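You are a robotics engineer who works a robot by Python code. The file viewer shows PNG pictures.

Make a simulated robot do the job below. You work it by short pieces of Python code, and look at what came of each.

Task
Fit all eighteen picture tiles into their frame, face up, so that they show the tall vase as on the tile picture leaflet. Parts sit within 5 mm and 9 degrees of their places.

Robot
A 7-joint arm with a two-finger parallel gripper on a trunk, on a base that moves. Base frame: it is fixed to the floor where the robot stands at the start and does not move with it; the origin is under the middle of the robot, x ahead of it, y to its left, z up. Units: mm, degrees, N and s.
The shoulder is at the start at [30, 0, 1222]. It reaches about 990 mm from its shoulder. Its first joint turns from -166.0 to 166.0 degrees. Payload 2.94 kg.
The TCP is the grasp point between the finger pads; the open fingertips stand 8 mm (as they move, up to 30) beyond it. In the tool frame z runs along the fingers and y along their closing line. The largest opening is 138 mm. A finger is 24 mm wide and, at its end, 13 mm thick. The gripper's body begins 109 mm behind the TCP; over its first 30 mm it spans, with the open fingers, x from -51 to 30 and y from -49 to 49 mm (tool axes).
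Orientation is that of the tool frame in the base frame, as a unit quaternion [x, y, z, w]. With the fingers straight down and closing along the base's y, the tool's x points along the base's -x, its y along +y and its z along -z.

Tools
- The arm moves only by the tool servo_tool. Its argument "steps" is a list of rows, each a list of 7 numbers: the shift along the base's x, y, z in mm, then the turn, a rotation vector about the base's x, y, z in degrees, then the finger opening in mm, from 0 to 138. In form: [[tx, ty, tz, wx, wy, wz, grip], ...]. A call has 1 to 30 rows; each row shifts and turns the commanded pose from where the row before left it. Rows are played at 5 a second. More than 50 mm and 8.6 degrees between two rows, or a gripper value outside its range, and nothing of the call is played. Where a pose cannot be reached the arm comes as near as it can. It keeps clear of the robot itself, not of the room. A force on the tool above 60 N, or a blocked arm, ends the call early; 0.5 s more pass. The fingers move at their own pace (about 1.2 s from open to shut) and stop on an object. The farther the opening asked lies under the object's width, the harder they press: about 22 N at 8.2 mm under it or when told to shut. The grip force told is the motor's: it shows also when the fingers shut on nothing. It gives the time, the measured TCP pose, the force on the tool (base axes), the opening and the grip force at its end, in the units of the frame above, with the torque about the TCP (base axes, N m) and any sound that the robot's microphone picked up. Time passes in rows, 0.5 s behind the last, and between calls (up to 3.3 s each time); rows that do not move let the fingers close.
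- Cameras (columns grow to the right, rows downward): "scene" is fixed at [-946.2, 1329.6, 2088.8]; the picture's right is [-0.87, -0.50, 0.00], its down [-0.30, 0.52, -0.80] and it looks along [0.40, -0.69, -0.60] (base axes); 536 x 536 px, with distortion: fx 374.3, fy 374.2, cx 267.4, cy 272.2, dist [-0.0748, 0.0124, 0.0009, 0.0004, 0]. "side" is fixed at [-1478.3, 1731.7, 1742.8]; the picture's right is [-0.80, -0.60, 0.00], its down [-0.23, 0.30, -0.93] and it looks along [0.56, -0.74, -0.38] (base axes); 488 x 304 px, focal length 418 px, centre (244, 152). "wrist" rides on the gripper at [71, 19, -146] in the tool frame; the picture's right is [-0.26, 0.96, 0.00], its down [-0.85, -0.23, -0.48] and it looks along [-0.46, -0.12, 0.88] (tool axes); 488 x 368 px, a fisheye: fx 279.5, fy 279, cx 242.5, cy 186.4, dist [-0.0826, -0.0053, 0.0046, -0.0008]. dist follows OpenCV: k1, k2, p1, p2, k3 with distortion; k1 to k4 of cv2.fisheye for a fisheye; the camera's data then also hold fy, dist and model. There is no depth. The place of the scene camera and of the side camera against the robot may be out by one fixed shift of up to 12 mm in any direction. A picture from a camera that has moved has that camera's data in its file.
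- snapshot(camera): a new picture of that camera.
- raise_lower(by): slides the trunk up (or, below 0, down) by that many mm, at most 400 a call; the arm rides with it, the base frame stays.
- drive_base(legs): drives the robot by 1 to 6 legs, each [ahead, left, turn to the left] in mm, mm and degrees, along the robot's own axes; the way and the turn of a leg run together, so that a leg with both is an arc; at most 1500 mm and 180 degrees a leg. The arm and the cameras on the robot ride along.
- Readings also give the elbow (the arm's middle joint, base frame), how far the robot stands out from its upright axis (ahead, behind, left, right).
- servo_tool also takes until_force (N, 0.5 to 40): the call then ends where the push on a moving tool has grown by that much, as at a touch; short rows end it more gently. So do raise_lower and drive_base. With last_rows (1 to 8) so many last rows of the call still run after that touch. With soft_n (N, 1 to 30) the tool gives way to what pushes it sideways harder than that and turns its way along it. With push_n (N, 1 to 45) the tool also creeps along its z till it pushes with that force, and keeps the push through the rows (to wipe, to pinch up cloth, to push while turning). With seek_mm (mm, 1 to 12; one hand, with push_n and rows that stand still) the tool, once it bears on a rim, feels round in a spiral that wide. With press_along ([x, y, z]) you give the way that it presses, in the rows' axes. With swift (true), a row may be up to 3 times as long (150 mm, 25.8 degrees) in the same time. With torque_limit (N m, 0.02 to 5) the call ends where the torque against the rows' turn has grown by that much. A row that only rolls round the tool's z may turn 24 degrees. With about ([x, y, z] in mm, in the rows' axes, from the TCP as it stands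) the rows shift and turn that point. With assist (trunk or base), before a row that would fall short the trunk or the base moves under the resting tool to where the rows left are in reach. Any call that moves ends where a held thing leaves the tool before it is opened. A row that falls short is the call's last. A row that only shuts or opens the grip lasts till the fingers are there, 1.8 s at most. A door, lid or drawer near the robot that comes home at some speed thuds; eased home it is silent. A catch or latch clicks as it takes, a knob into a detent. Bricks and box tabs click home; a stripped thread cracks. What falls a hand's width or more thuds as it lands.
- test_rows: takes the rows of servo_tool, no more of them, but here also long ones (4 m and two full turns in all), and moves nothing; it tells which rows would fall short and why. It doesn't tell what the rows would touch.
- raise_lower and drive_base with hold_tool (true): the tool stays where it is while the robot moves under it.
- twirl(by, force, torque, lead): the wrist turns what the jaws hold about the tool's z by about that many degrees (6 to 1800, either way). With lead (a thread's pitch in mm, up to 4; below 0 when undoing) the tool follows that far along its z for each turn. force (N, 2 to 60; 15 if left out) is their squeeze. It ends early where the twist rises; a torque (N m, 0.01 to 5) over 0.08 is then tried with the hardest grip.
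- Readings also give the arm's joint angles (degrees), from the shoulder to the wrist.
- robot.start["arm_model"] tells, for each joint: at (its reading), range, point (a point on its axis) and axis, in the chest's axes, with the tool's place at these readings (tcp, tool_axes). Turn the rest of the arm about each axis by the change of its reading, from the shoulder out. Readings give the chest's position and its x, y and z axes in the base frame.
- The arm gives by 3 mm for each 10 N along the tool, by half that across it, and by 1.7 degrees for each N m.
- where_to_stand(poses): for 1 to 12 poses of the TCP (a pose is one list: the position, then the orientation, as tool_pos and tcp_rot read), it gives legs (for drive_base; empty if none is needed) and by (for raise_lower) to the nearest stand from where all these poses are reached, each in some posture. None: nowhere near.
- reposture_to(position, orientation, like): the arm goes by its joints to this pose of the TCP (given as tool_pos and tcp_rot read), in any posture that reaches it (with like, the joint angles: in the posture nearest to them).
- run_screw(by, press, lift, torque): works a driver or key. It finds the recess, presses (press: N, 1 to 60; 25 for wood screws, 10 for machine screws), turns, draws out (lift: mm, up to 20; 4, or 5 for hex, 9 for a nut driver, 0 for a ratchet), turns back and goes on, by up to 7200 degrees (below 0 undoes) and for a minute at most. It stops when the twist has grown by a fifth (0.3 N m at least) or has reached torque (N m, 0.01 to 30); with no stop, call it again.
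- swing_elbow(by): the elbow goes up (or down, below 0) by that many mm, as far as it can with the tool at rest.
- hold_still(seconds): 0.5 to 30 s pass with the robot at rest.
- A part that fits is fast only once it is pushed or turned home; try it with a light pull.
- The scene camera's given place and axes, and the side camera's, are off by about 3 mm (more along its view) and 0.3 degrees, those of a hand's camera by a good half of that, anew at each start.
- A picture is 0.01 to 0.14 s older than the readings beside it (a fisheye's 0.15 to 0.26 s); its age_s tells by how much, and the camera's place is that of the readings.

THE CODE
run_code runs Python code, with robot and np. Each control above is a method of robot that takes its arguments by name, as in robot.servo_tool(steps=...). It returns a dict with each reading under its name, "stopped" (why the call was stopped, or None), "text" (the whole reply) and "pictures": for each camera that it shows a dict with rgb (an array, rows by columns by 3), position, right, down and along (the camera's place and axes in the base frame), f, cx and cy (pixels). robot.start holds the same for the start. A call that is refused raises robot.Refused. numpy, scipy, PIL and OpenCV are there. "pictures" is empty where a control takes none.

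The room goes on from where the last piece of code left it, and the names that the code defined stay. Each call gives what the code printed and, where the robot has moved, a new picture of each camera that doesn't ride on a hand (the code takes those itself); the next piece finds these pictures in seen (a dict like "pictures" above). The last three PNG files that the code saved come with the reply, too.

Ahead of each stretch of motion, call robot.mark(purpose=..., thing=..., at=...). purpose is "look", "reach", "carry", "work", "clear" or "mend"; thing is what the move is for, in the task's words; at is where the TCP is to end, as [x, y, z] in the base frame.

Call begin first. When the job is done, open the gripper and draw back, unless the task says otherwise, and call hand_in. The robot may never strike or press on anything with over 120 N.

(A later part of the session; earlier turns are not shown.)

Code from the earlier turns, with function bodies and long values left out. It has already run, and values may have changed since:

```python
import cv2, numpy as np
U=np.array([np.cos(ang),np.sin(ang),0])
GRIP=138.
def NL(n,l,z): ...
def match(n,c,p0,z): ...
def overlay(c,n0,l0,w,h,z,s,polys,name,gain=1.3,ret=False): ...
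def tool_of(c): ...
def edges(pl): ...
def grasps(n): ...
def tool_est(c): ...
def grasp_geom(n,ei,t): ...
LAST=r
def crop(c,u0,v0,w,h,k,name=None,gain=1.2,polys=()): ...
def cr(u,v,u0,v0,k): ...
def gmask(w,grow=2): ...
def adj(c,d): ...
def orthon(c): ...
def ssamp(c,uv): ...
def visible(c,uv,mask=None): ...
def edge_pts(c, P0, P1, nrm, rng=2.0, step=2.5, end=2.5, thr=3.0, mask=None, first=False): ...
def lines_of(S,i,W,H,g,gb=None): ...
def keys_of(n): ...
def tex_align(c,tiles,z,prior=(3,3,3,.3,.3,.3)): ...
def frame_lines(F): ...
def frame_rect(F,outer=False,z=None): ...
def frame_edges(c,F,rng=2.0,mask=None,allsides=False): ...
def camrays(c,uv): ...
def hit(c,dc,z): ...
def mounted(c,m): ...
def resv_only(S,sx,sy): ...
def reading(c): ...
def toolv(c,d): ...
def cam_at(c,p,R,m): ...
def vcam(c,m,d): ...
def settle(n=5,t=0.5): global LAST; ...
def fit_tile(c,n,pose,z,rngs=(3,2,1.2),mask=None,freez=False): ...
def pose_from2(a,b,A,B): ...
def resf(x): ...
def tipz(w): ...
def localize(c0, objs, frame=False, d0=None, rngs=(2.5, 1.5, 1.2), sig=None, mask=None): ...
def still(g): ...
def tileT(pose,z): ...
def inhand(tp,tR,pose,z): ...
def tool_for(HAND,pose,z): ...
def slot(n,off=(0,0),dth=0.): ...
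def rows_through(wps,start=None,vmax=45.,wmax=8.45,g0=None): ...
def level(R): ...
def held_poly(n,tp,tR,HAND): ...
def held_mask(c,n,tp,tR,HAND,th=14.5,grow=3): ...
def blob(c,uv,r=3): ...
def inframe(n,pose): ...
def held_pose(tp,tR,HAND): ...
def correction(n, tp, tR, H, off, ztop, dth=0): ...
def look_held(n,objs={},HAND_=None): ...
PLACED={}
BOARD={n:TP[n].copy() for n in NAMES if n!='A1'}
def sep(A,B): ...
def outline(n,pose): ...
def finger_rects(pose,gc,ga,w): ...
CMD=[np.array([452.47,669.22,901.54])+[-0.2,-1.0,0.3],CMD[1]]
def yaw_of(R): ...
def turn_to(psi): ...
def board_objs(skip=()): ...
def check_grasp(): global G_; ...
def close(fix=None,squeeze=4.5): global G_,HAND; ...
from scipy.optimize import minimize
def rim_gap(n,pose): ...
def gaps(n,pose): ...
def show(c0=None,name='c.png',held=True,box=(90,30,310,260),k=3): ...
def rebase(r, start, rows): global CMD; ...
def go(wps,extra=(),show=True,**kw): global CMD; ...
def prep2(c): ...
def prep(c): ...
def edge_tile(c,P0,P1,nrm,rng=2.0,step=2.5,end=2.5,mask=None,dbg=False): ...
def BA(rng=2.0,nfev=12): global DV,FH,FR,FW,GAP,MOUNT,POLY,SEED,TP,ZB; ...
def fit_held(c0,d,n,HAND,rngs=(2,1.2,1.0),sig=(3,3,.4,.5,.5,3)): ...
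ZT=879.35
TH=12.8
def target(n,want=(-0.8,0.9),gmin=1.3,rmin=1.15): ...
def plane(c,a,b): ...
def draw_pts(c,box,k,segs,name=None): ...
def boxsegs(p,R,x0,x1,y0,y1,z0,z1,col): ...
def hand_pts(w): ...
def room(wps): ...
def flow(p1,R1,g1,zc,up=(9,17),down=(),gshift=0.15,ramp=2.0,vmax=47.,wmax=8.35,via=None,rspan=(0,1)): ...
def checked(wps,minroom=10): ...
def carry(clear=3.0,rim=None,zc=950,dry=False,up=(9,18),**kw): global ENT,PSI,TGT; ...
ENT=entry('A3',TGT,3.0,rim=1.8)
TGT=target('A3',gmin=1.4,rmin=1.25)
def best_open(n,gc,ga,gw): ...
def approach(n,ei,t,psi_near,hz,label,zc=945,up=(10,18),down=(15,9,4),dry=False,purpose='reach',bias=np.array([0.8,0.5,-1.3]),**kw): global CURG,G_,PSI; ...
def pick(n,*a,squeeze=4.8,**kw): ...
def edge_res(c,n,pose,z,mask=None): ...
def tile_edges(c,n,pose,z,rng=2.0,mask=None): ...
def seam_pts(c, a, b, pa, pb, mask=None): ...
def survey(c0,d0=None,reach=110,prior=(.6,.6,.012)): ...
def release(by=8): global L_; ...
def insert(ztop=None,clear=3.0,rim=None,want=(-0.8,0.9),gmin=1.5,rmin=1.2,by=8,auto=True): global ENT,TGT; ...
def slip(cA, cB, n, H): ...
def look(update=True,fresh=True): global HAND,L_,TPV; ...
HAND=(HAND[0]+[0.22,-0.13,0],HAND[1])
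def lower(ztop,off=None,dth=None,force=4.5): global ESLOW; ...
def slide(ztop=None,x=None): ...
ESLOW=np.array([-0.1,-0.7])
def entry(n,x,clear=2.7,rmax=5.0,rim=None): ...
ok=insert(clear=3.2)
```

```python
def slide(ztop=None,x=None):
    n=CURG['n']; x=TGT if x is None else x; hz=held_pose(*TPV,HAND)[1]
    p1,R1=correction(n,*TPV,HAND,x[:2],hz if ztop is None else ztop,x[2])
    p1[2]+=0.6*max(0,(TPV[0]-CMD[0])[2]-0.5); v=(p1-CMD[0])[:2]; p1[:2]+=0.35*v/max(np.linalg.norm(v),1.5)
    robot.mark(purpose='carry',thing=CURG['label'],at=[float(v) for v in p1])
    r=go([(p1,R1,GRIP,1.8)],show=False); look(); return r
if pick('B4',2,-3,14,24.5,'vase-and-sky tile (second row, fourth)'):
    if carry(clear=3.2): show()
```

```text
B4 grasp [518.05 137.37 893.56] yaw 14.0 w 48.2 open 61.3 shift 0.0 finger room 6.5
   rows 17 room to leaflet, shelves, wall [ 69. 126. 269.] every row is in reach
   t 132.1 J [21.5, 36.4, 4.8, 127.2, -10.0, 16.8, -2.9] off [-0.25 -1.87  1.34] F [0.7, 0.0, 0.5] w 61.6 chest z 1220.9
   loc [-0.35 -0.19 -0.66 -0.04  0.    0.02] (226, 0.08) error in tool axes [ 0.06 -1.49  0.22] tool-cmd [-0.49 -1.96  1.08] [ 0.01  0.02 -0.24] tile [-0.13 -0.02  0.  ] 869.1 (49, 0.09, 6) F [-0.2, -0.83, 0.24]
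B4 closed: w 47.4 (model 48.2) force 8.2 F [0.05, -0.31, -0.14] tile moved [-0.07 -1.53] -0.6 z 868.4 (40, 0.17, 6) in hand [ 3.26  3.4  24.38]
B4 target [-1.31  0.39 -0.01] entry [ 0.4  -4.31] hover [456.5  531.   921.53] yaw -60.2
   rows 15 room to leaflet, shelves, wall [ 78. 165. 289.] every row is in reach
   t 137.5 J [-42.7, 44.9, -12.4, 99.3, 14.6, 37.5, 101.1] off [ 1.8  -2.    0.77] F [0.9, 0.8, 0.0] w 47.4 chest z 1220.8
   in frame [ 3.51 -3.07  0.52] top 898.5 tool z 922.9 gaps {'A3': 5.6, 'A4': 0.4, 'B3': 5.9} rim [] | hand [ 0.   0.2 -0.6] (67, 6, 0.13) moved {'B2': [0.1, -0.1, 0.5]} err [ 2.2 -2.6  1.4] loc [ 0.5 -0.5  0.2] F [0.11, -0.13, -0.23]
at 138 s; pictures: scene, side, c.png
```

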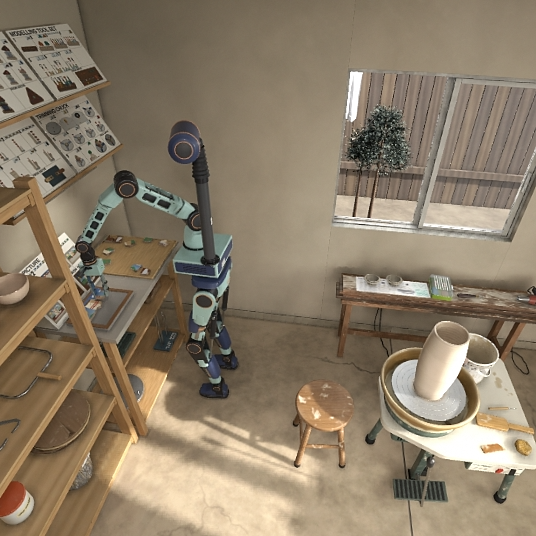

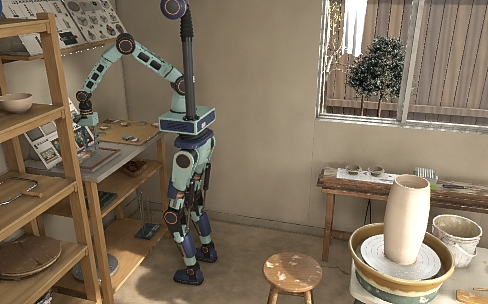

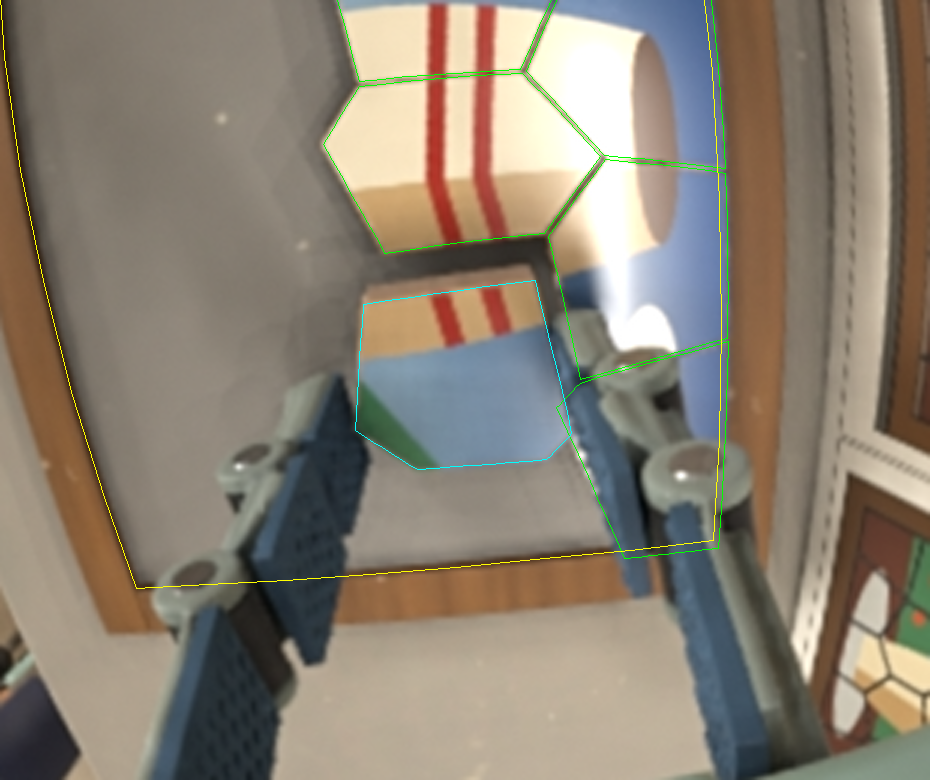

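```python
ESLOW=np.array([0.1,-1.2])
ok=insert(clear=3.2,gmin=1.4); show(held=not ok)
print({m:inframe(m,p).round(1).tolist() for m,p in PLACED.items()})
for n,cs in dict(B5=[(2,2),(2,-2),(1,-8),(3,11)],C1=[(0,10),(0,0),(1,0)]).items():
    for ei,t in cs:
        gc,ga,gw=grasp_geom(n,ei,t); ps=(np.degrees(ga+BOARD[n][2])-90+90)%180-90; print(n,ei,t,round(gw,1),np.round(best_open(n,gc,ga,gw+.85),1),round(ps))
    for g in grasps(n): print('   ',*g)
```

```text
target [-1.25  0.19 -0.03] entry [ 0.46 -4.51] top 887.3
   in frame [ 0.14 -5.1   0.09] top 886.9 tool z 911.3 gaps {'A3': 7.1, 'A4': 4.1, 'B3': 2.5} rim [] | hand [-0.  -0.2 -0.3] (76, 6, 0.14) moved {} err [ 0.6 -1.7  1. ] loc [ 0.4 -0.7  0.5] F [0.17, -0.03, -1.01]
   in frame [-1.51 -0.8   0.19] top 886.5 tool z 910.9 gaps {'A3': 2.7, 'A4': 2.2, 'B3': 0.9} rim [] | hand [-0.  -0.1 -0.6] (70, 6, 0.18) moved {} err [-0.7 -2.   0.3] loc [-0.3 -0.4  0.3] F [-0.29, 0.12, -0.39]
   in frame [-1.64  0.13 -0.34] top 888.4 tool z 912.8 gaps {'A3': 1.7, 'A4': 1.7, 'B3': 0.9} rim [] | hand [-0.  -0.1 -0. ] (72, 6, 0.18) moved {} err [-1.1 -1.4  1.4] loc [ 0.5 -0.4  0.1] F [0.27, 0.44, -0.43]
B4 let go from [-1.64  0.13 -0.34] drop 9.1 -> in frame [-1.88  0.19 -0.31] free z 882.4 (24, 0.11, 3) gaps {'A3': 1.6, 'A4': 1.8, 'B3': 0.7} rim [] neighbours moved {} F [-0.12, 0.1, 0.0]
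{'A1': [-0.1, 0.5, 1.0], 'A2': [0.3, 0.1, 0.1], 'A3': [-0.6, 0.1, -0.2], 'A4': [-1.9, 0.1, -0.2], 'B1': [-0.2, 0.2, 0.1], 'B2': [0.4, 1.0, -0.3], 'B3': [-0.7, 0.7, -0.4], 'B4': [-1.9, 0.2, -0.3]}
B5 2 2 48.0 [8.  0.  3.9] -88
B5 2 -2 47.9 [7.  0.  3.5] -88
B5 1 -8 52.8 [13.   0.   6.5] 23
B5 3 11 54.9 [13.   0.   6.5] -8
    0 0 w 48.1 edge -28 29 vertex at -17.8 slopes 2 79 len 29 49
    1 110 w 52.8 edge -28 22 vertex at -9.2 slopes 31 70 len 49 56
    2 178 w 48.4 edge -11 19 vertex at 27.0 slopes 100 2 len 49 56
    3 259 w 54.9 edge -24 25 vertex at 13.4 slopes 79 31 len 56 50
C1 0 10 49.9 [13.   0.   6.5] -77
C1 0 0 49.6 [13.   0.   6.5] -77
C1 1 0 37.2 [13.   0.   6.5] 19
    0 356 w 49.9 edge -18 20 vertex at 15.3 slopes 84 4 len 50 34
    1 92 w 38.3 edge -28 22 vertex at -23.7 slopes 5 40 len 47 0
    2 180 w 50.1 edge -17 17 vertex at -18.5 slopes 4 92 len 38 50
    3 267 w 38.5 edge -22 25 vertex at 26.3 slopes 91 5 len 38 50
at 143 s; pictures: scene, side, c.png
```

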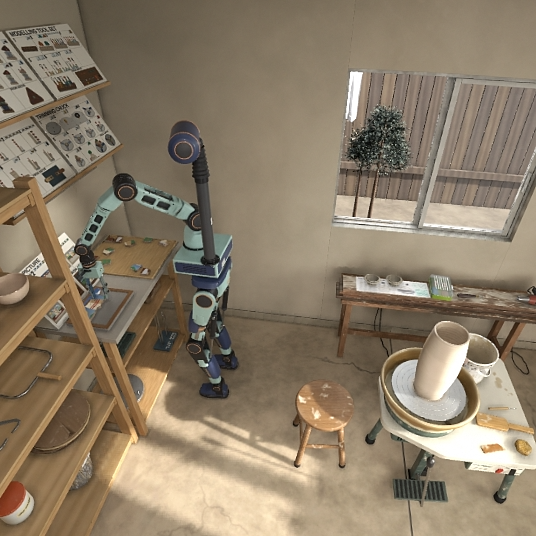

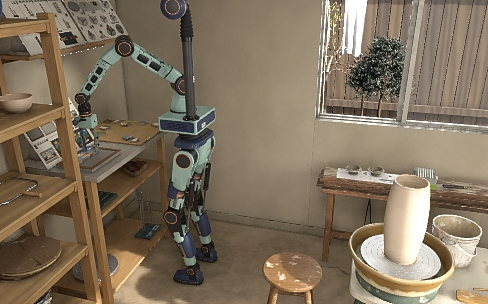

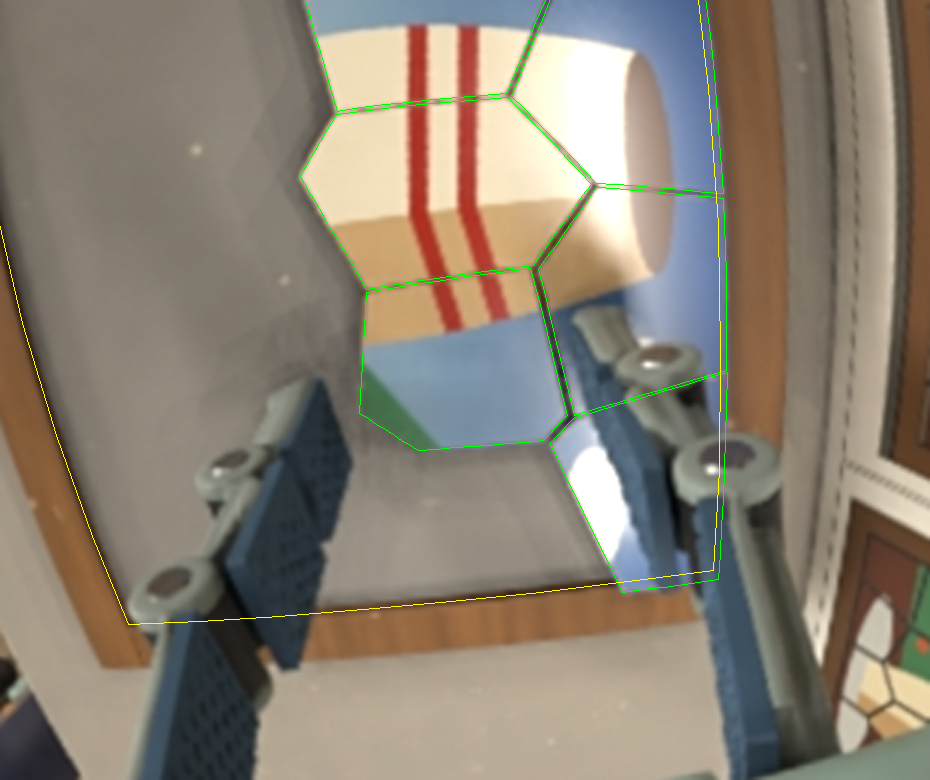

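```python
def slide(ztop=None,x=None):
    n=CURG['n']; x=TGT if x is None else x; hz=held_pose(*TPV,HAND)[1]
    p1,R1=correction(n,*TPV,HAND,x[:2],hz if ztop is None else ztop,x[2])
    v=(p1-CMD[0])[:2]; big=np.linalg.norm(v)>1.8
    if big: p1[2]+=0.6*max(0,(TPV[0]-CMD[0])[2]-0.3)
    p1[:2]+=0.25*v/max(np.linalg.norm(v),1.5)+(0.6*U[:2] if v@U[:2]>2 else 0)
    robot.mark(purpose='carry',thing=CURG['label'],at=[float(v) for v in p1])
    r=go([(p1,R1,GRIP,1.8)],show=False); look(); return r
if pick('B5',1,-7,23,24.5,'hill-and-sky tile (second row, right)'):
    if carry(clear=3.2): show()
```

```text
B5 grasp [499.78 253.31 893.56] yaw 23.2 w 53.7 open 66.7 shift 0.0 finger room 6.5
   rows 16 room to leaflet, shelves, wall [ 72. 161. 284.] every row is in reach
   t 147.0 J [4.1, 36.9, 5.6, 126.6, -10.8, 17.0, 6.6] off [-2.28 -0.51 -1.26] F [0.1, -0.9, 0.8] w 66.4 chest z 1220.8
   loc [ 0.76 -0.05  0.76  0.04  0.09  0.03] (183, 0.12) error in tool axes [0.87 0.31 1.6 ] tool-cmd [-1.72 -0.56 -0.3 ] [ 0.27  0.16 -0.17] tile [-0.15  0.04  0.  ] 869.3 (64, 0.1, 4) F [-0.17, 0.0, -0.06]
B5 closed: w 53.6 (model 53.7) force 10.3 F [0.14, 0.14, -0.13] tile moved [-0.04  0.44] -0.2 z 869.1 (53, 0.08, 4) in hand [-6.16 -6.27 24.15]
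B5 target [-0.8  0.9  0. ] entry [-0.45 -1.07] hover [481.69 483.67 921.3 ] yaw 130.6
   rows 18 room to leaflet, shelves, wall [ 72. 252. 283.] every row is in reach
   t 153.1 J [-2.8, 47.2, 32.8, 104.3, -37.9, 39.7, -54.5] off [-1.29 -0.87  0.2 ] F [-1.0, 0.2, 0.0] w 53.6 chest z 1220.5
   in frame [-0.75 -2.66  0.17] top 897.4 tool z 921.5 gaps {'A4': 4.7, 'B4': 3.1} rim [2.5] | hand [-0.  -0.1 -0.2] (79, 4, 0.07) moved {} err [-1.6 -0.5  0.2] loc [-0.3  0.2  0.4] F [0.23, -0.07, -0.64]
at 154 s; pictures: scene, side, c.png
```

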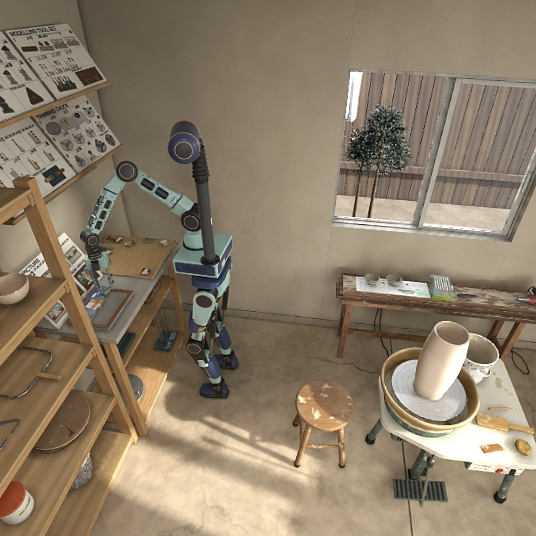

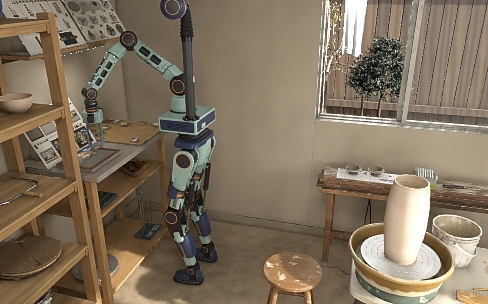

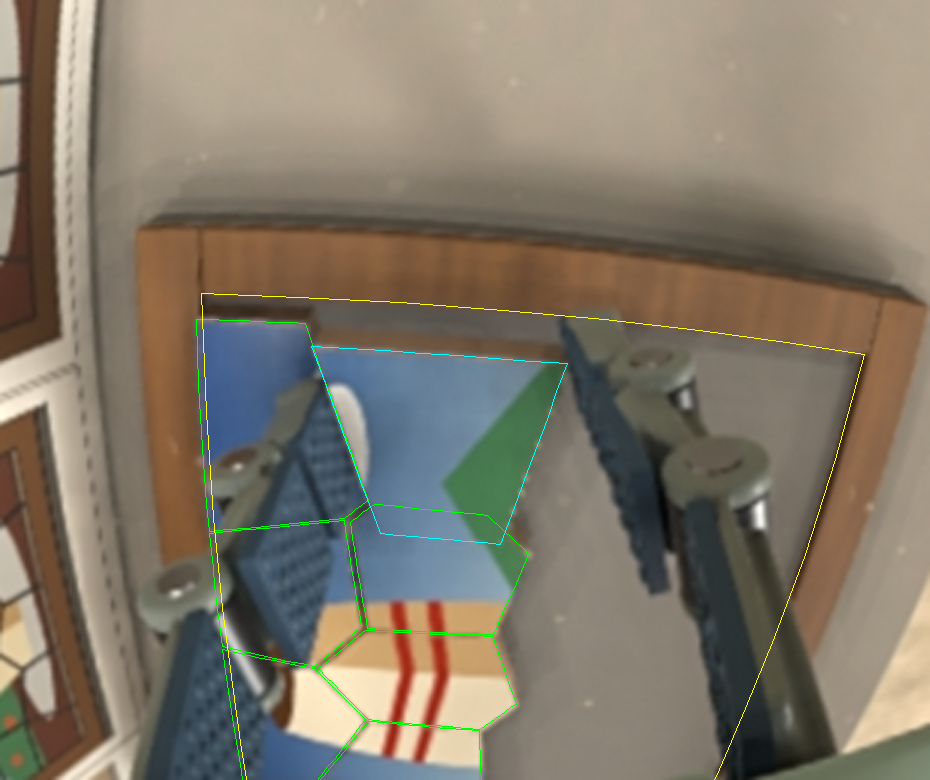

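```python
ESLOW=np.array([-0.3,-1.0])
ok=insert(clear=3.2,want=(-1.3,0.9),gmin=1.4); show(held=not ok)
```

```text
target [-1.25  0.77 -0.03] entry [-0.57 -1.11] top 887.5
   in frame [-0.21 -1.2   0.17] top 888.2 tool z 912.3 gaps {'A4': 3.5, 'B4': 3.7} rim [1.9] | hand [ 0.  -0.  -0.1] (79, 4, 0.11) moved {} err [-0.9 -1.1  0.8] loc [-0.9 -0.3 -0.3] F [0.34, -0.05, -0.72]
   in frame [-2.6   0.76 -0.31] top 887.8 tool z 912.0 gaps {'A4': 0.7, 'B4': 1.4} rim [4.3] | hand [ 0.  -0.  -0.2] (83, 4, 0.1) moved {} err [-1.6  0.   0.2] loc [-0.6 -0.9 -0.6] F [0.35, -0.28, -0.56]
   in frame [-0.65  1.    0.19] top 887.5 tool z 911.7 gaps {'A4': 1.3, 'B4': 3.3} rim [2.4] | hand [-0.   0.  -0.1] (82, 4, 0.11) moved {} err [-1.1 -0.1 -0.1] loc [-0.  -1.   0.2] F [-0.52, -0.24, -0.54]
B5 let go from [-0.65  1.    0.19] drop 8.2 -> in frame [0.16 0.42 0.6 ] free z 880.8 (37, 0.11, 2) gaps {'A4': 2.0, 'B4': 4.0} rim [1.4] neighbours moved {} F [-0.13, -0.19, -0.27]
at 159 s; pictures: scene, side, c.png
```

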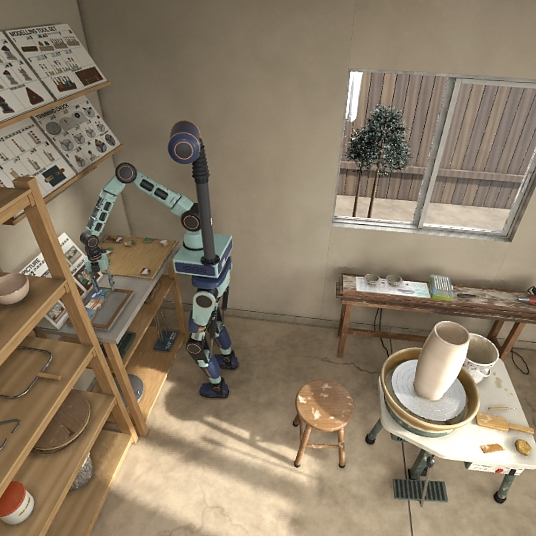

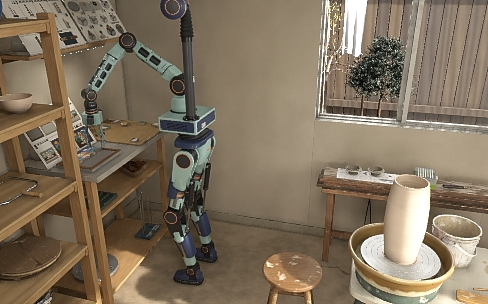

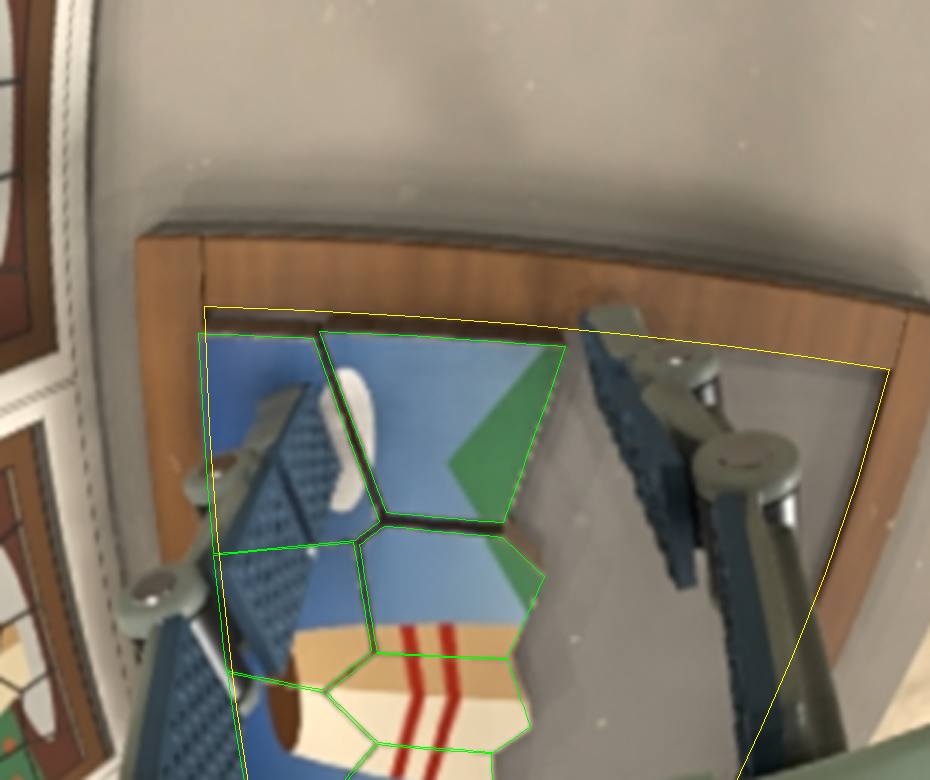

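```python
def insert(ztop=None,clear=3.0,rim=None,want=(-0.8,0.9),gmin=1.4,rmin=1.2,by=8,auto=True,rok=0.5):
    global TGT,ENT
    n=CURG['n']; ztop=911.7-HAND[0][2] if ztop is None else ztop
    TGT=target(n,want,gmin,rmin); ENT=entry(n,TGT,clear,rim=rim); print('target',TGT,'entry',ENT,'top',round(ztop,1))
    r=lower(ztop)
    if held_pose(*TPV,HAND)[1]>ZT+TH-2.5: print('NOT IN BETWEEN'); return False
    for k in range(3):
        TGT=target(n,want,gmin,rmin); hp,hz=held_pose(*TPV,HAND); e=inframe(n,hp)-TGT
        g=np.array([v for v in gaps(n,hp).values()]); gt=np.array([v for v in gaps(n,slot(n,TGT[:2],TGT[2])).values()]); near=gt<4
        good=np.linalg.norm(e[:2])<1.8 and abs(e[2])<0.9 and (g-gt)[near].max()<0.8 and (rim_gap(n,hp).min()>rok or hz<ZT+3) and hz<ztop+1.6
        if good or k==2: break
        dz=ztop-hz; slide(hz+dz if (dz<-1.0 or dz>0.8) else hz)
    if good and auto: release(by); return True
    print('NOT LET GO',e); return False
gc,ga,gw=grasp_geom('C1',0,8); print(min(sep(f,outline(m,p)) for f in finger_rects(slot('C1',(-0.5,0.9)),gc,ga,gw+7) for m,p in PLACED.items()))
got=pick('C1',0,8,103,22.8,'green flower tile (third row, left)',squeeze=4.3)
if got:
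    Ga=G_; Gb=settle(4,1.0); print('creep',slip(Ga,Gb,'C1',HAND),LAST['width'],LAST['grip_force'])
crop(G_,130,70,230,180,3,'c.png',gain=1.4);
```

```text
3.188248590514263
C1 grasp [657.01  14.71 891.86] yaw 103.1 w 50.7 open 64.9 shift 0.0 finger room 6.5
   rows 18 room to leaflet, shelves, wall [ 66. 252. 270.] every row is in reach
   t 162.6 J [50.9, 52.8, 27.1, 96.1, -34.1, 39.8, -90.5] off [-1.81 -0.71  0.34] F [0.2, -0.5, 1.1] w 64.8 chest z 1220.8
   loc [-0.74 -0.34  0.27 -0.02  0.02 -0.12] (221, 0.17) error in tool axes [0.21 1.95 0.89] tool-cmd [-2.65 -1.15  0.41] [ 0.25  0.23 -0.  ] tile [-0.07 -0.5   0.  ] 870.1 (58, 0.11, 4) F [0.17, 0.12, -0.06]
C1 closed: w 51.0 (model 50.7) force 10.9 F [-0.13, 0.06, -0.26] tile moved [-1.99 -0.99] 1.2 z 870.5 (47, 0.14, 4) in hand [ 8.48  1.05 21.96]
creep [-0.07 -0.02  0.19  0.06 -0.19  0.04] 51.0 9.8
at 166 s; pictures: scene, side, c.png
```

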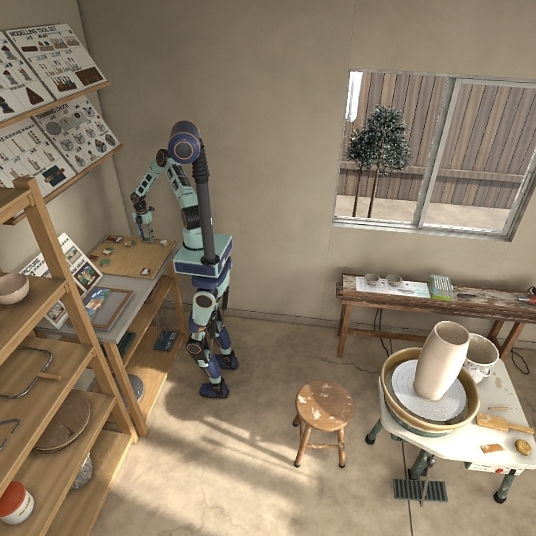

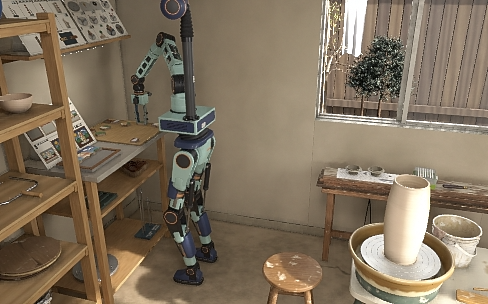

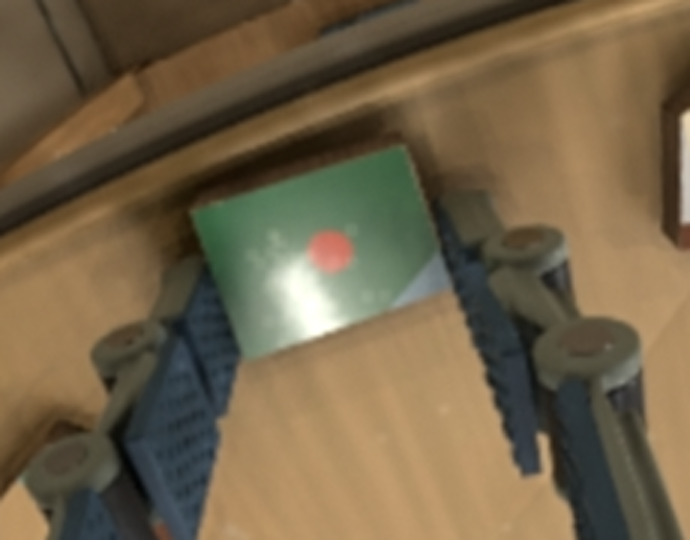

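```python
if carry(clear=3.2,rim=2.6): show()
```

```text
C1 target [-0.66  0.8   0.03] entry [ 0.95 -1.12] hover [375.47 650.87 919.11] yaw 15.6
   rows 22 room to leaflet, shelves, wall [103.  69. 273.] every row is in reach
   t 170.4 J [-43.4, 51.6, 6.5, 84.1, -7.4, 44.4, 55.9] off [-2.07  0.13  0.89] F [0.5, 0.2, 0.1] w 51.0 chest z 1220.4
   in frame [ 0.25 -1.58  0.22] top 898.4 tool z 920.4 gaps {'B1': 3.6, 'B2': 4.9} rim [2.0] | hand [-0.  -0.1 -0.1] (79, 4, 0.24) moved {} err [-0.8  0.4  1.2] loc [1.3 0.3 0.4] F [0.0, 0.17, -0.56]
at 171 s; pictures: scene, side, c.png
```

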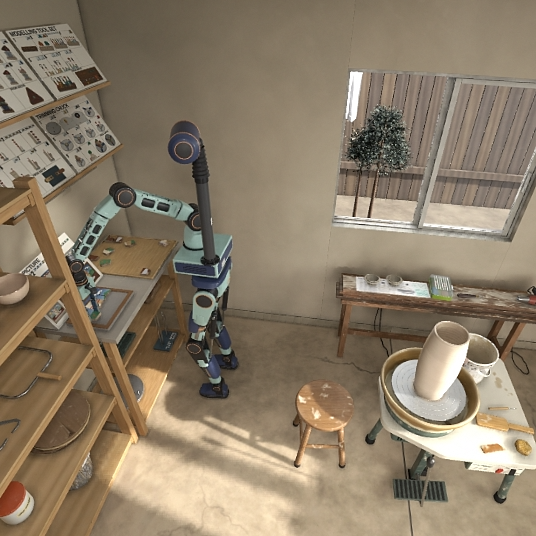

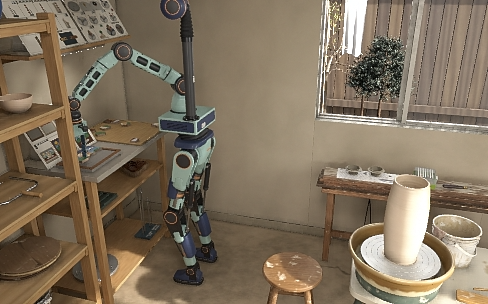

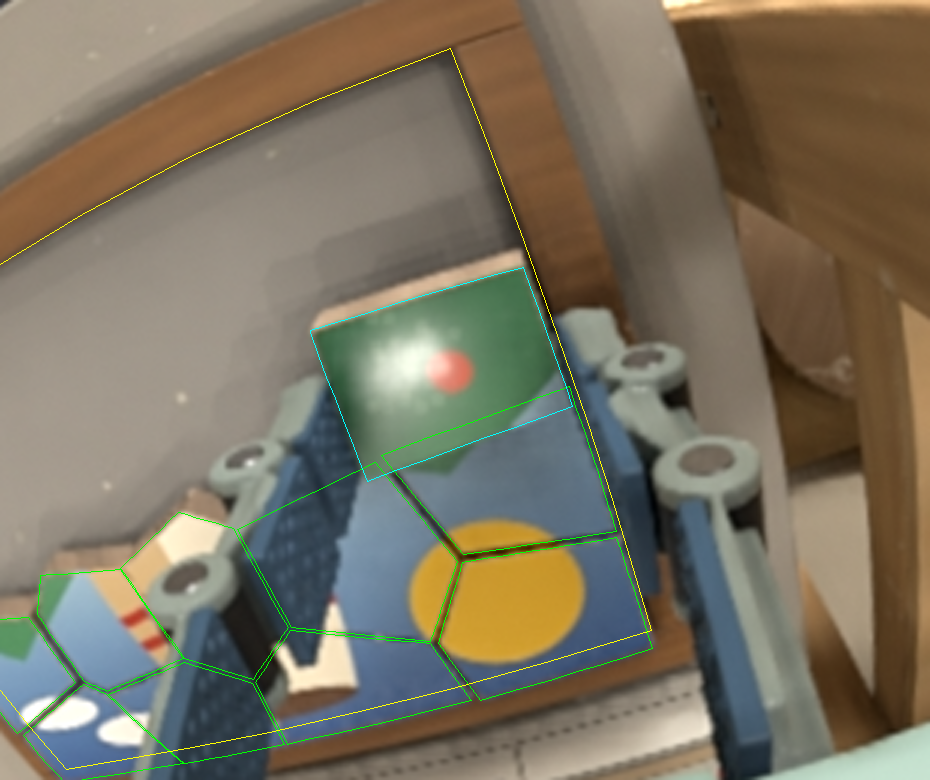

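```python
ESLOW=np.array([-0.3,-0.8])
ok=insert(ztop=ZT+2.6,clear=3.2,rim=2.7,by=6); show(held=not ok)
for n,cs in dict(C2=[(2,-2),(4,5),(5,-7)],C3=[(1,-3),(4,7),(0,-6)],C4=[(1,7),(5,-7),(4,-7)]).items():
    for ei,t in cs:
        try:
            gc,ga,gw=grasp_geom(n,ei,t); ps=(np.degrees(ga+BOARD[n][2])-90+90)%180-90; print(n,ei,t,round(gw,1),np.round(best_open(n,gc,ga,gw+.85),1),round(ps))
        except Exception as e: print(n,ei,e)
    for g in grasps(n): print('   ',*g)
```

```text
target [-0.62  0.65  0.02] entry [ 0.99 -1.26] top 882.0
STOPPED stopped in row 6: the force on the tool changed by as much as was asked; the commanded pose now lies on the row's line, as far along as the tool got
   in frame [ 1.22 -1.99 -0.26] top 888.2 tool z 910.2 gaps {'B1': 4.0, 'B2': 5.6} rim [3.0] | hand [ 0.  -0.  -0.2] (82, 4, 0.2) moved {} err [-1.1 -0.7  1. ] loc [1.5 1.7 0.4] F [-0.26, 0.22, 1.38]
   in frame [-1.77 -0.26  0.02] top 887.0 tool z 909.0 gaps {'B1': 2.3, 'B2': 4.4} rim [0.0] | hand [-0.1  0.  -0. ] (82, 4, 0.18) moved {} err [-3.1 -0.6  5.6] loc [ 2.4  0.4 -0.5] F [-3.32, -0.04, 7.91]
   in frame [ 0.46  2.07 -0.16] top 880.1 tool z 902.1 gaps {'B1': -0.1, 'B2': 1.6} rim [2.2] | hand [-0.  0. -0.] (82, 4, 0.13) moved {} err [-1.6 -0.9  3.8] loc [ 0.9 -0.2 -0. ] F [-1.42, -0.44, 8.43]
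C1 let go from [ 0.46  2.07 -0.16] drop 0.8 -> in frame [0.74 1.16 0.19] free z 879.4 (34, 0.13, 3) gaps {'B1': 0.5, 'B2': 2.2} rim [2.5] neighbours moved {'B1': [-0.4, -0.2, -0.3]} F [0.09, -0.22, 0.88]
C2 2 -2 56.0 [13.   0.   6.5] -85
C2 4 5 57.4 [13.   0.   6.5] 68
C2 5 -7 62.9 [13.   0.   6.5] -57
    0 3 w 61.9 edge -15 16 vertex at -15.0 slopes 7 68 len 38 41
    1 52 w 64.1 edge -13 3 vertex at 13.5 slopes 56 19 len 38 41
    2 98 w 56.0 edge -21 24 vertex at -4.4 slopes 27 28 len 41 29
    3 176 w 61.4 edge -20 19 vertex at 10.8 slopes 50 7 len 29 31
    4 251 w 57.4 edge -23 18 vertex at 7.3 slopes 19 27 len 16 45
    5 306 w 62.9 edge -11 18 vertex at -9.3 slopes 28 50 len 45 38
C3 1 -3 56.8 [13.   0.   6.5] 44
C3 4 7 59.6 [13.   0.   6.5] 24
C3 0 -6 60.9 [13.   0.   6.5] -26
    0 8 w 60.9 edge -19 18 vertex at -9.0 slopes 5 50 len 31 32
    1 78 w 56.8 edge -21 9 vertex at -3.1 slopes 20 37 len 32 38
    2 111 w 54.4 edge -7 24 vertex at 13.9 slopes 53 3 len 32 38
    3 183 w 61.6 edge -19 12 vertex at 16.0 slopes 69 5 len 38 36
    4 238 w 59.6 edge -18 13 vertex at 11.0 slopes 50 20 len 36 31
    5 294 w 54.8 edge -15 23 vertex at -21.9 slopes 3 69 len 30 31
C4 1 7 53.0 [13.   0.   6.5] 31
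C4 5 -7 53.1 [13.   0.   6.5] 59
C4 4 -7 58.2 [13.   0.   6.5] 10
    0 0 w 60.3 edge -14 16 vertex at 13.8 slopes 43 8 len 17 37
    1 79 w 53.0 edge -26 24 vertex at 10.7 slopes 21 28 len 11 48
    2 137 w 63.4 edge -6 11 vertex at -9.3 slopes 30 43 len 48 31
    3 188 w 60.0 edge -18 19 vertex at -12.1 slopes 8 70 len 31 50
    5 287 w 53.1 edge -24 24 vertex at -11.0 slopes 28 30 len 50 17
at 178 s; pictures: scene, side, c.png
```

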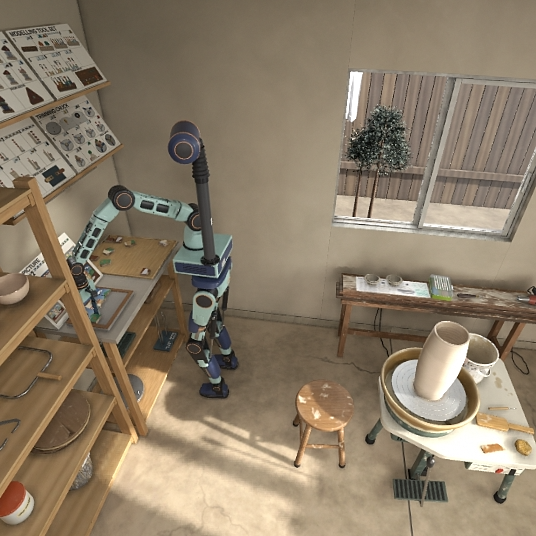

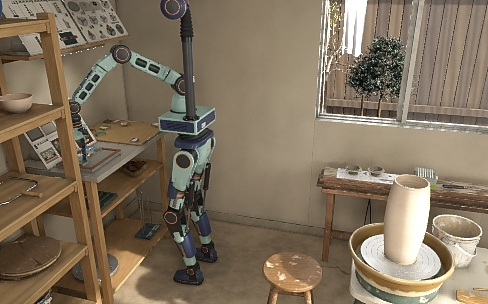

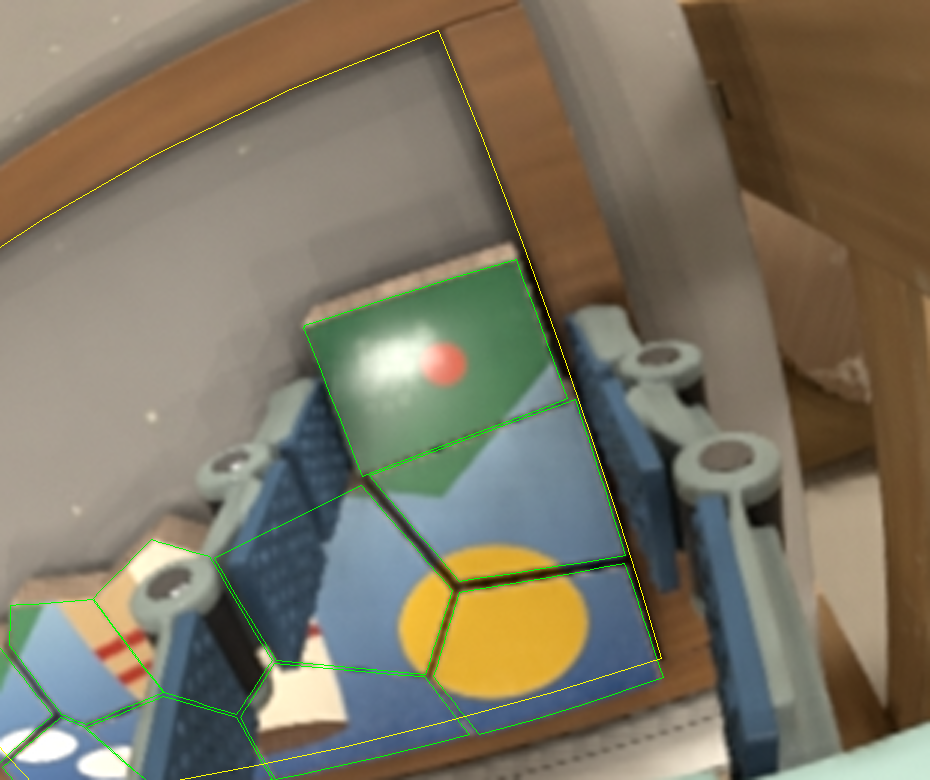

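```python
def insert(ztop=None,clear=3.0,rim=None,want=(-0.8,0.9),gmin=1.4,rmin=1.2,by=8,auto=True,rok=0.5,low=True):
    global TGT,ENT
    n=CURG['n']; ztop=911.7-HAND[0][2] if ztop is None else ztop
    if low:
        TGT=target(n,want,gmin,rmin); ENT=entry(n,TGT,clear,rim=rim); print('target',TGT,'entry',ENT,'top',round(ztop,1))
        r=lower(ztop)
    for k in range(3):
        TGT=target(n,want,gmin,rmin); hp,hz=held_pose(*TPV,HAND); e=inframe(n,hp)-TGT
        if hz>ZT+TH-2.5 or hz>ztop+2.5 or np.abs(LAST['mean force']).max()>3: print('HELD UP BY SOMETHING'); return False
        g=np.array([v for v in gaps(n,hp).values()]); gt=np.array([v for v in gaps(n,slot(n,TGT[:2],TGT[2])).values()]); near=gt<4
        good=np.linalg.norm(e[:2])<1.8 and abs(e[2])<0.9 and (g-gt)[near].max()<0.8 and (rim_gap(n,hp).min()>rok or hz<ZT+3) and hz<ztop+1.6
        if good or k==2: break
        dz=ztop-hz; slide(hz+dz if (dz<-1.0 or dz>0.8) else hz)
    if good and auto: release(by); return True
    print('NOT LET GO',e); return False
print({m:inframe(m,p).round(1).tolist() for m,p in PLACED.items()})
if pick('C2',2,-3,95,24.5,'vase-and-flower tile (third row, second)',up=(12,20),via=[NL(610,80,0)]):
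    if carry(clear=3.2,via=[NL(610,60,0)]): show()
```

```text
{'A1': [-0.3, 0.9, 1.0], 'A2': [0.2, 0.3, 0.1], 'A3': [-0.6, 0.1, -0.2], 'A4': [-2.0, 0.0, 0.1], 'B1': [-0.8, -0.1, -0.3], 'B2': [0.1, 1.1, -0.2], 'B3': [-0.7, 0.5, -0.4], 'B4': [-2.2, 0.5, -0.2], 'B5': [0.2, 0.5, 0.6], 'C1': [0.7, 1.2, 0.2]}
C2 grasp [781.29 217.04 893.56] yaw 94.9 w 56.9 open 69.9 shift 0.0 finger room 6.5
   rows 21 room to leaflet, shelves, wall [48. 68. 82.] every row is in reach
   t 182.3 J [22.5, 66.6, 23.8, 62.1, -26.4, 56.2, -72.8] off [-2.09  0.96  1.24] F [0.1, 0.4, -0.3] w 70.6 chest z 1220.0
   loc [-0.21 -0.74  0.8  -0.04  0.04 -0.12] (219, 0.23) error in tool axes [-0.85  1.43 -0.84] tool-cmd [-2.3   0.22  2.14] [ 0.07  0.09 -0.41] tile [ 0.09 -0.05 -0.01] 868.9 (66, 0.14, 6) F [-0.07, -0.3, 0.17]
C2 closed: w 57.1 (model 56.9) force 10.5 F [-0.3, 0.5, 0.02] tile moved [-1.3   0.19] 0.2 z 869.0 (63, 0.11, 6) in hand [ 3.22  2.72 25.54]
C2 target [0.08 0.49 0.14] entry [ 1.7  -3.98] hover [381.42 589.89 922.69] yaw -61.9
   rows 24 room to leaflet, shelves, wall [62. 84. 85.] every row is in reach
   t 189.6 J [-53.4, 45.5, -12.2, 97.6, 14.0, 38.2, 114.7] off [-2.02 -1.49 -1.19] F [-0.4, -0.7, -1.4] w 57.1 chest z 1219.7
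   in frame [ 2.64 -5.12 -0.32] top 897.0 tool z 922.5 gaps {'B1': 6.7, 'B3': 4.2, 'C1': 4.2} rim [] | hand [-0.1 -0.   0.6] (111, 6, 0.16) moved {'A1': [-0.0, 0.3, -0.9], 'C1': [-0.1, -0.6, 0.2]} err [-0.8 -1.3 -0.2] loc [1.3 0.2 0.7] F [-0.1, 0.16, -1.01]
at 190 s; pictures: scene, side, c.png
```

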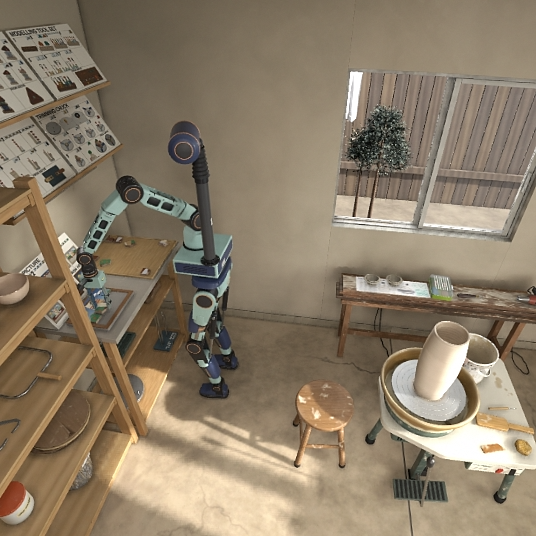

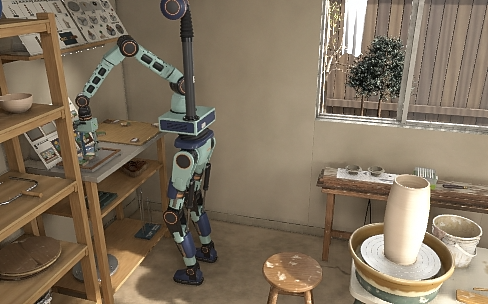

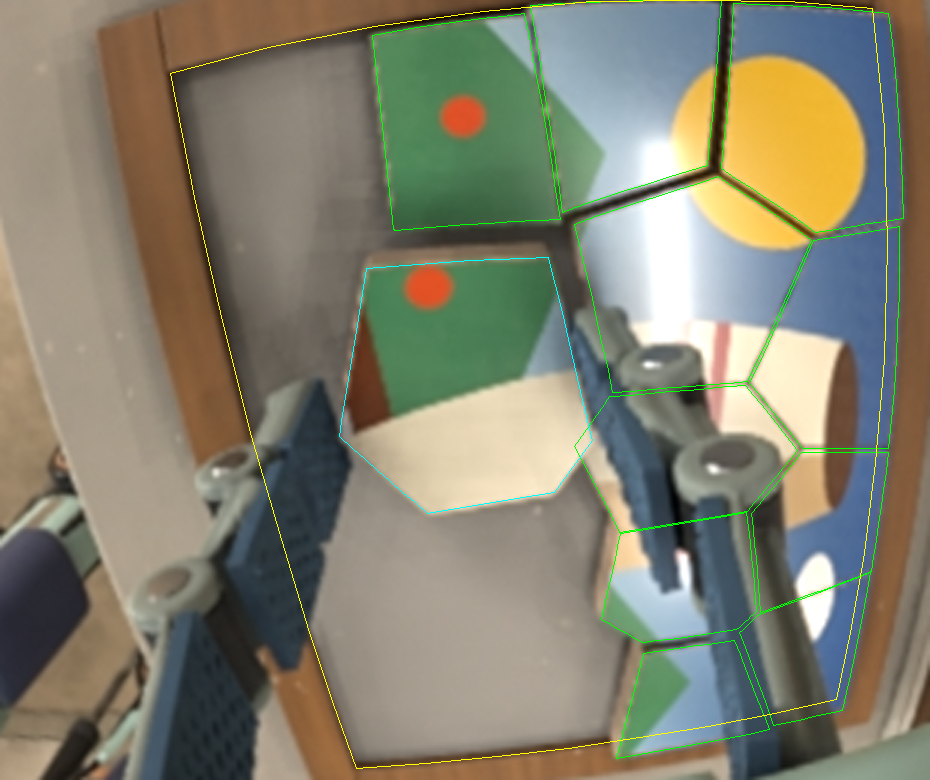

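```python
PUSH={}   # seated tiles that may be nudged to these offsets
def gaps(n,pose,push=False):
    A=outline(n,pose); return {m:sep(A,outline(m,slot(m,PUSH[m]) if push and m in PUSH else p)) for m,p in PLACED.items() if m!=n and np.linalg.norm(p[:2]-pose[:2])<85}
def target(n,want=(-0.8,0.9),gmin=1.3,rmin=1.15):
    def cost(x):
        p=slot(n,x[:2],x[2]); g=np.array(list(gaps(n,p,True).values()))
        return ((x[:2]-want)**2).sum()+2*x[2]**2+30*(np.minimum(g-gmin,0)**2).sum()+30*(np.minimum(rim_gap(n,p)-rmin,0)**2).sum()
    return minimize(cost,[want[0],want[1],0],method='Nelder-Mead',options=dict(xatol=.02,fatol=1e-3,initial_simplex=np.r_[want,0]+np.r_[np.zeros((1,3)),np.eye(3)*.7])).x
PUSH={'C1':(-0.5,0.8)}
ok=insert(clear=3.1,want=(-1.1,1.2),gmin=1.1); show(held=not ok); PUSH={}
```

```text
target [-1.1  1.2  0. ] entry [ 1.4  -3.13] top 886.2
   in frame [ 1.93 -3.74 -0.03] top 887.1 tool z 912.7 gaps {'B1': 5.5, 'B2': 6.8, 'B3': 3.5, 'C1': 3.3} rim [] | hand [0.  0.  0.3] (111, 6, 0.14) moved {} err [-1.  -1.7  0.8] loc [0.9 0.  0.7] F [-0.17, -0.31, -0.86]
   in frame [-1.65  0.97 -0.08] top 888.4 tool z 914.0 gaps {'B1': 1.6, 'B2': 1.7, 'B3': 2.2, 'C1': 0.9} rim [] | hand [-0.  -0.   0.3] (112, 6, 0.16) moved {'C1': [-1.6, 0.2, 0.6]} err [-2.2 -1.7  1.8] loc [-0.1 -0.7 -0.6] F [-0.22, 0.36, -0.69]
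   in frame [-0.01  2.1  -0.15] top 886.8 tool z 912.4 gaps {'B1': 3.1, 'B2': 1.0, 'B3': 0.4, 'C1': 2.6} rim [] | hand [ 0.  -0.   0.3] (112, 6, 0.17) moved {} err [-1.  -2.3  2.5] loc [-0.2 -1.  -0.1] F [-0.07, 0.59, -0.78]
NOT LET GO [ 1.09  0.9  -0.15]
at 195 s; pictures: scene, side, c.png
```

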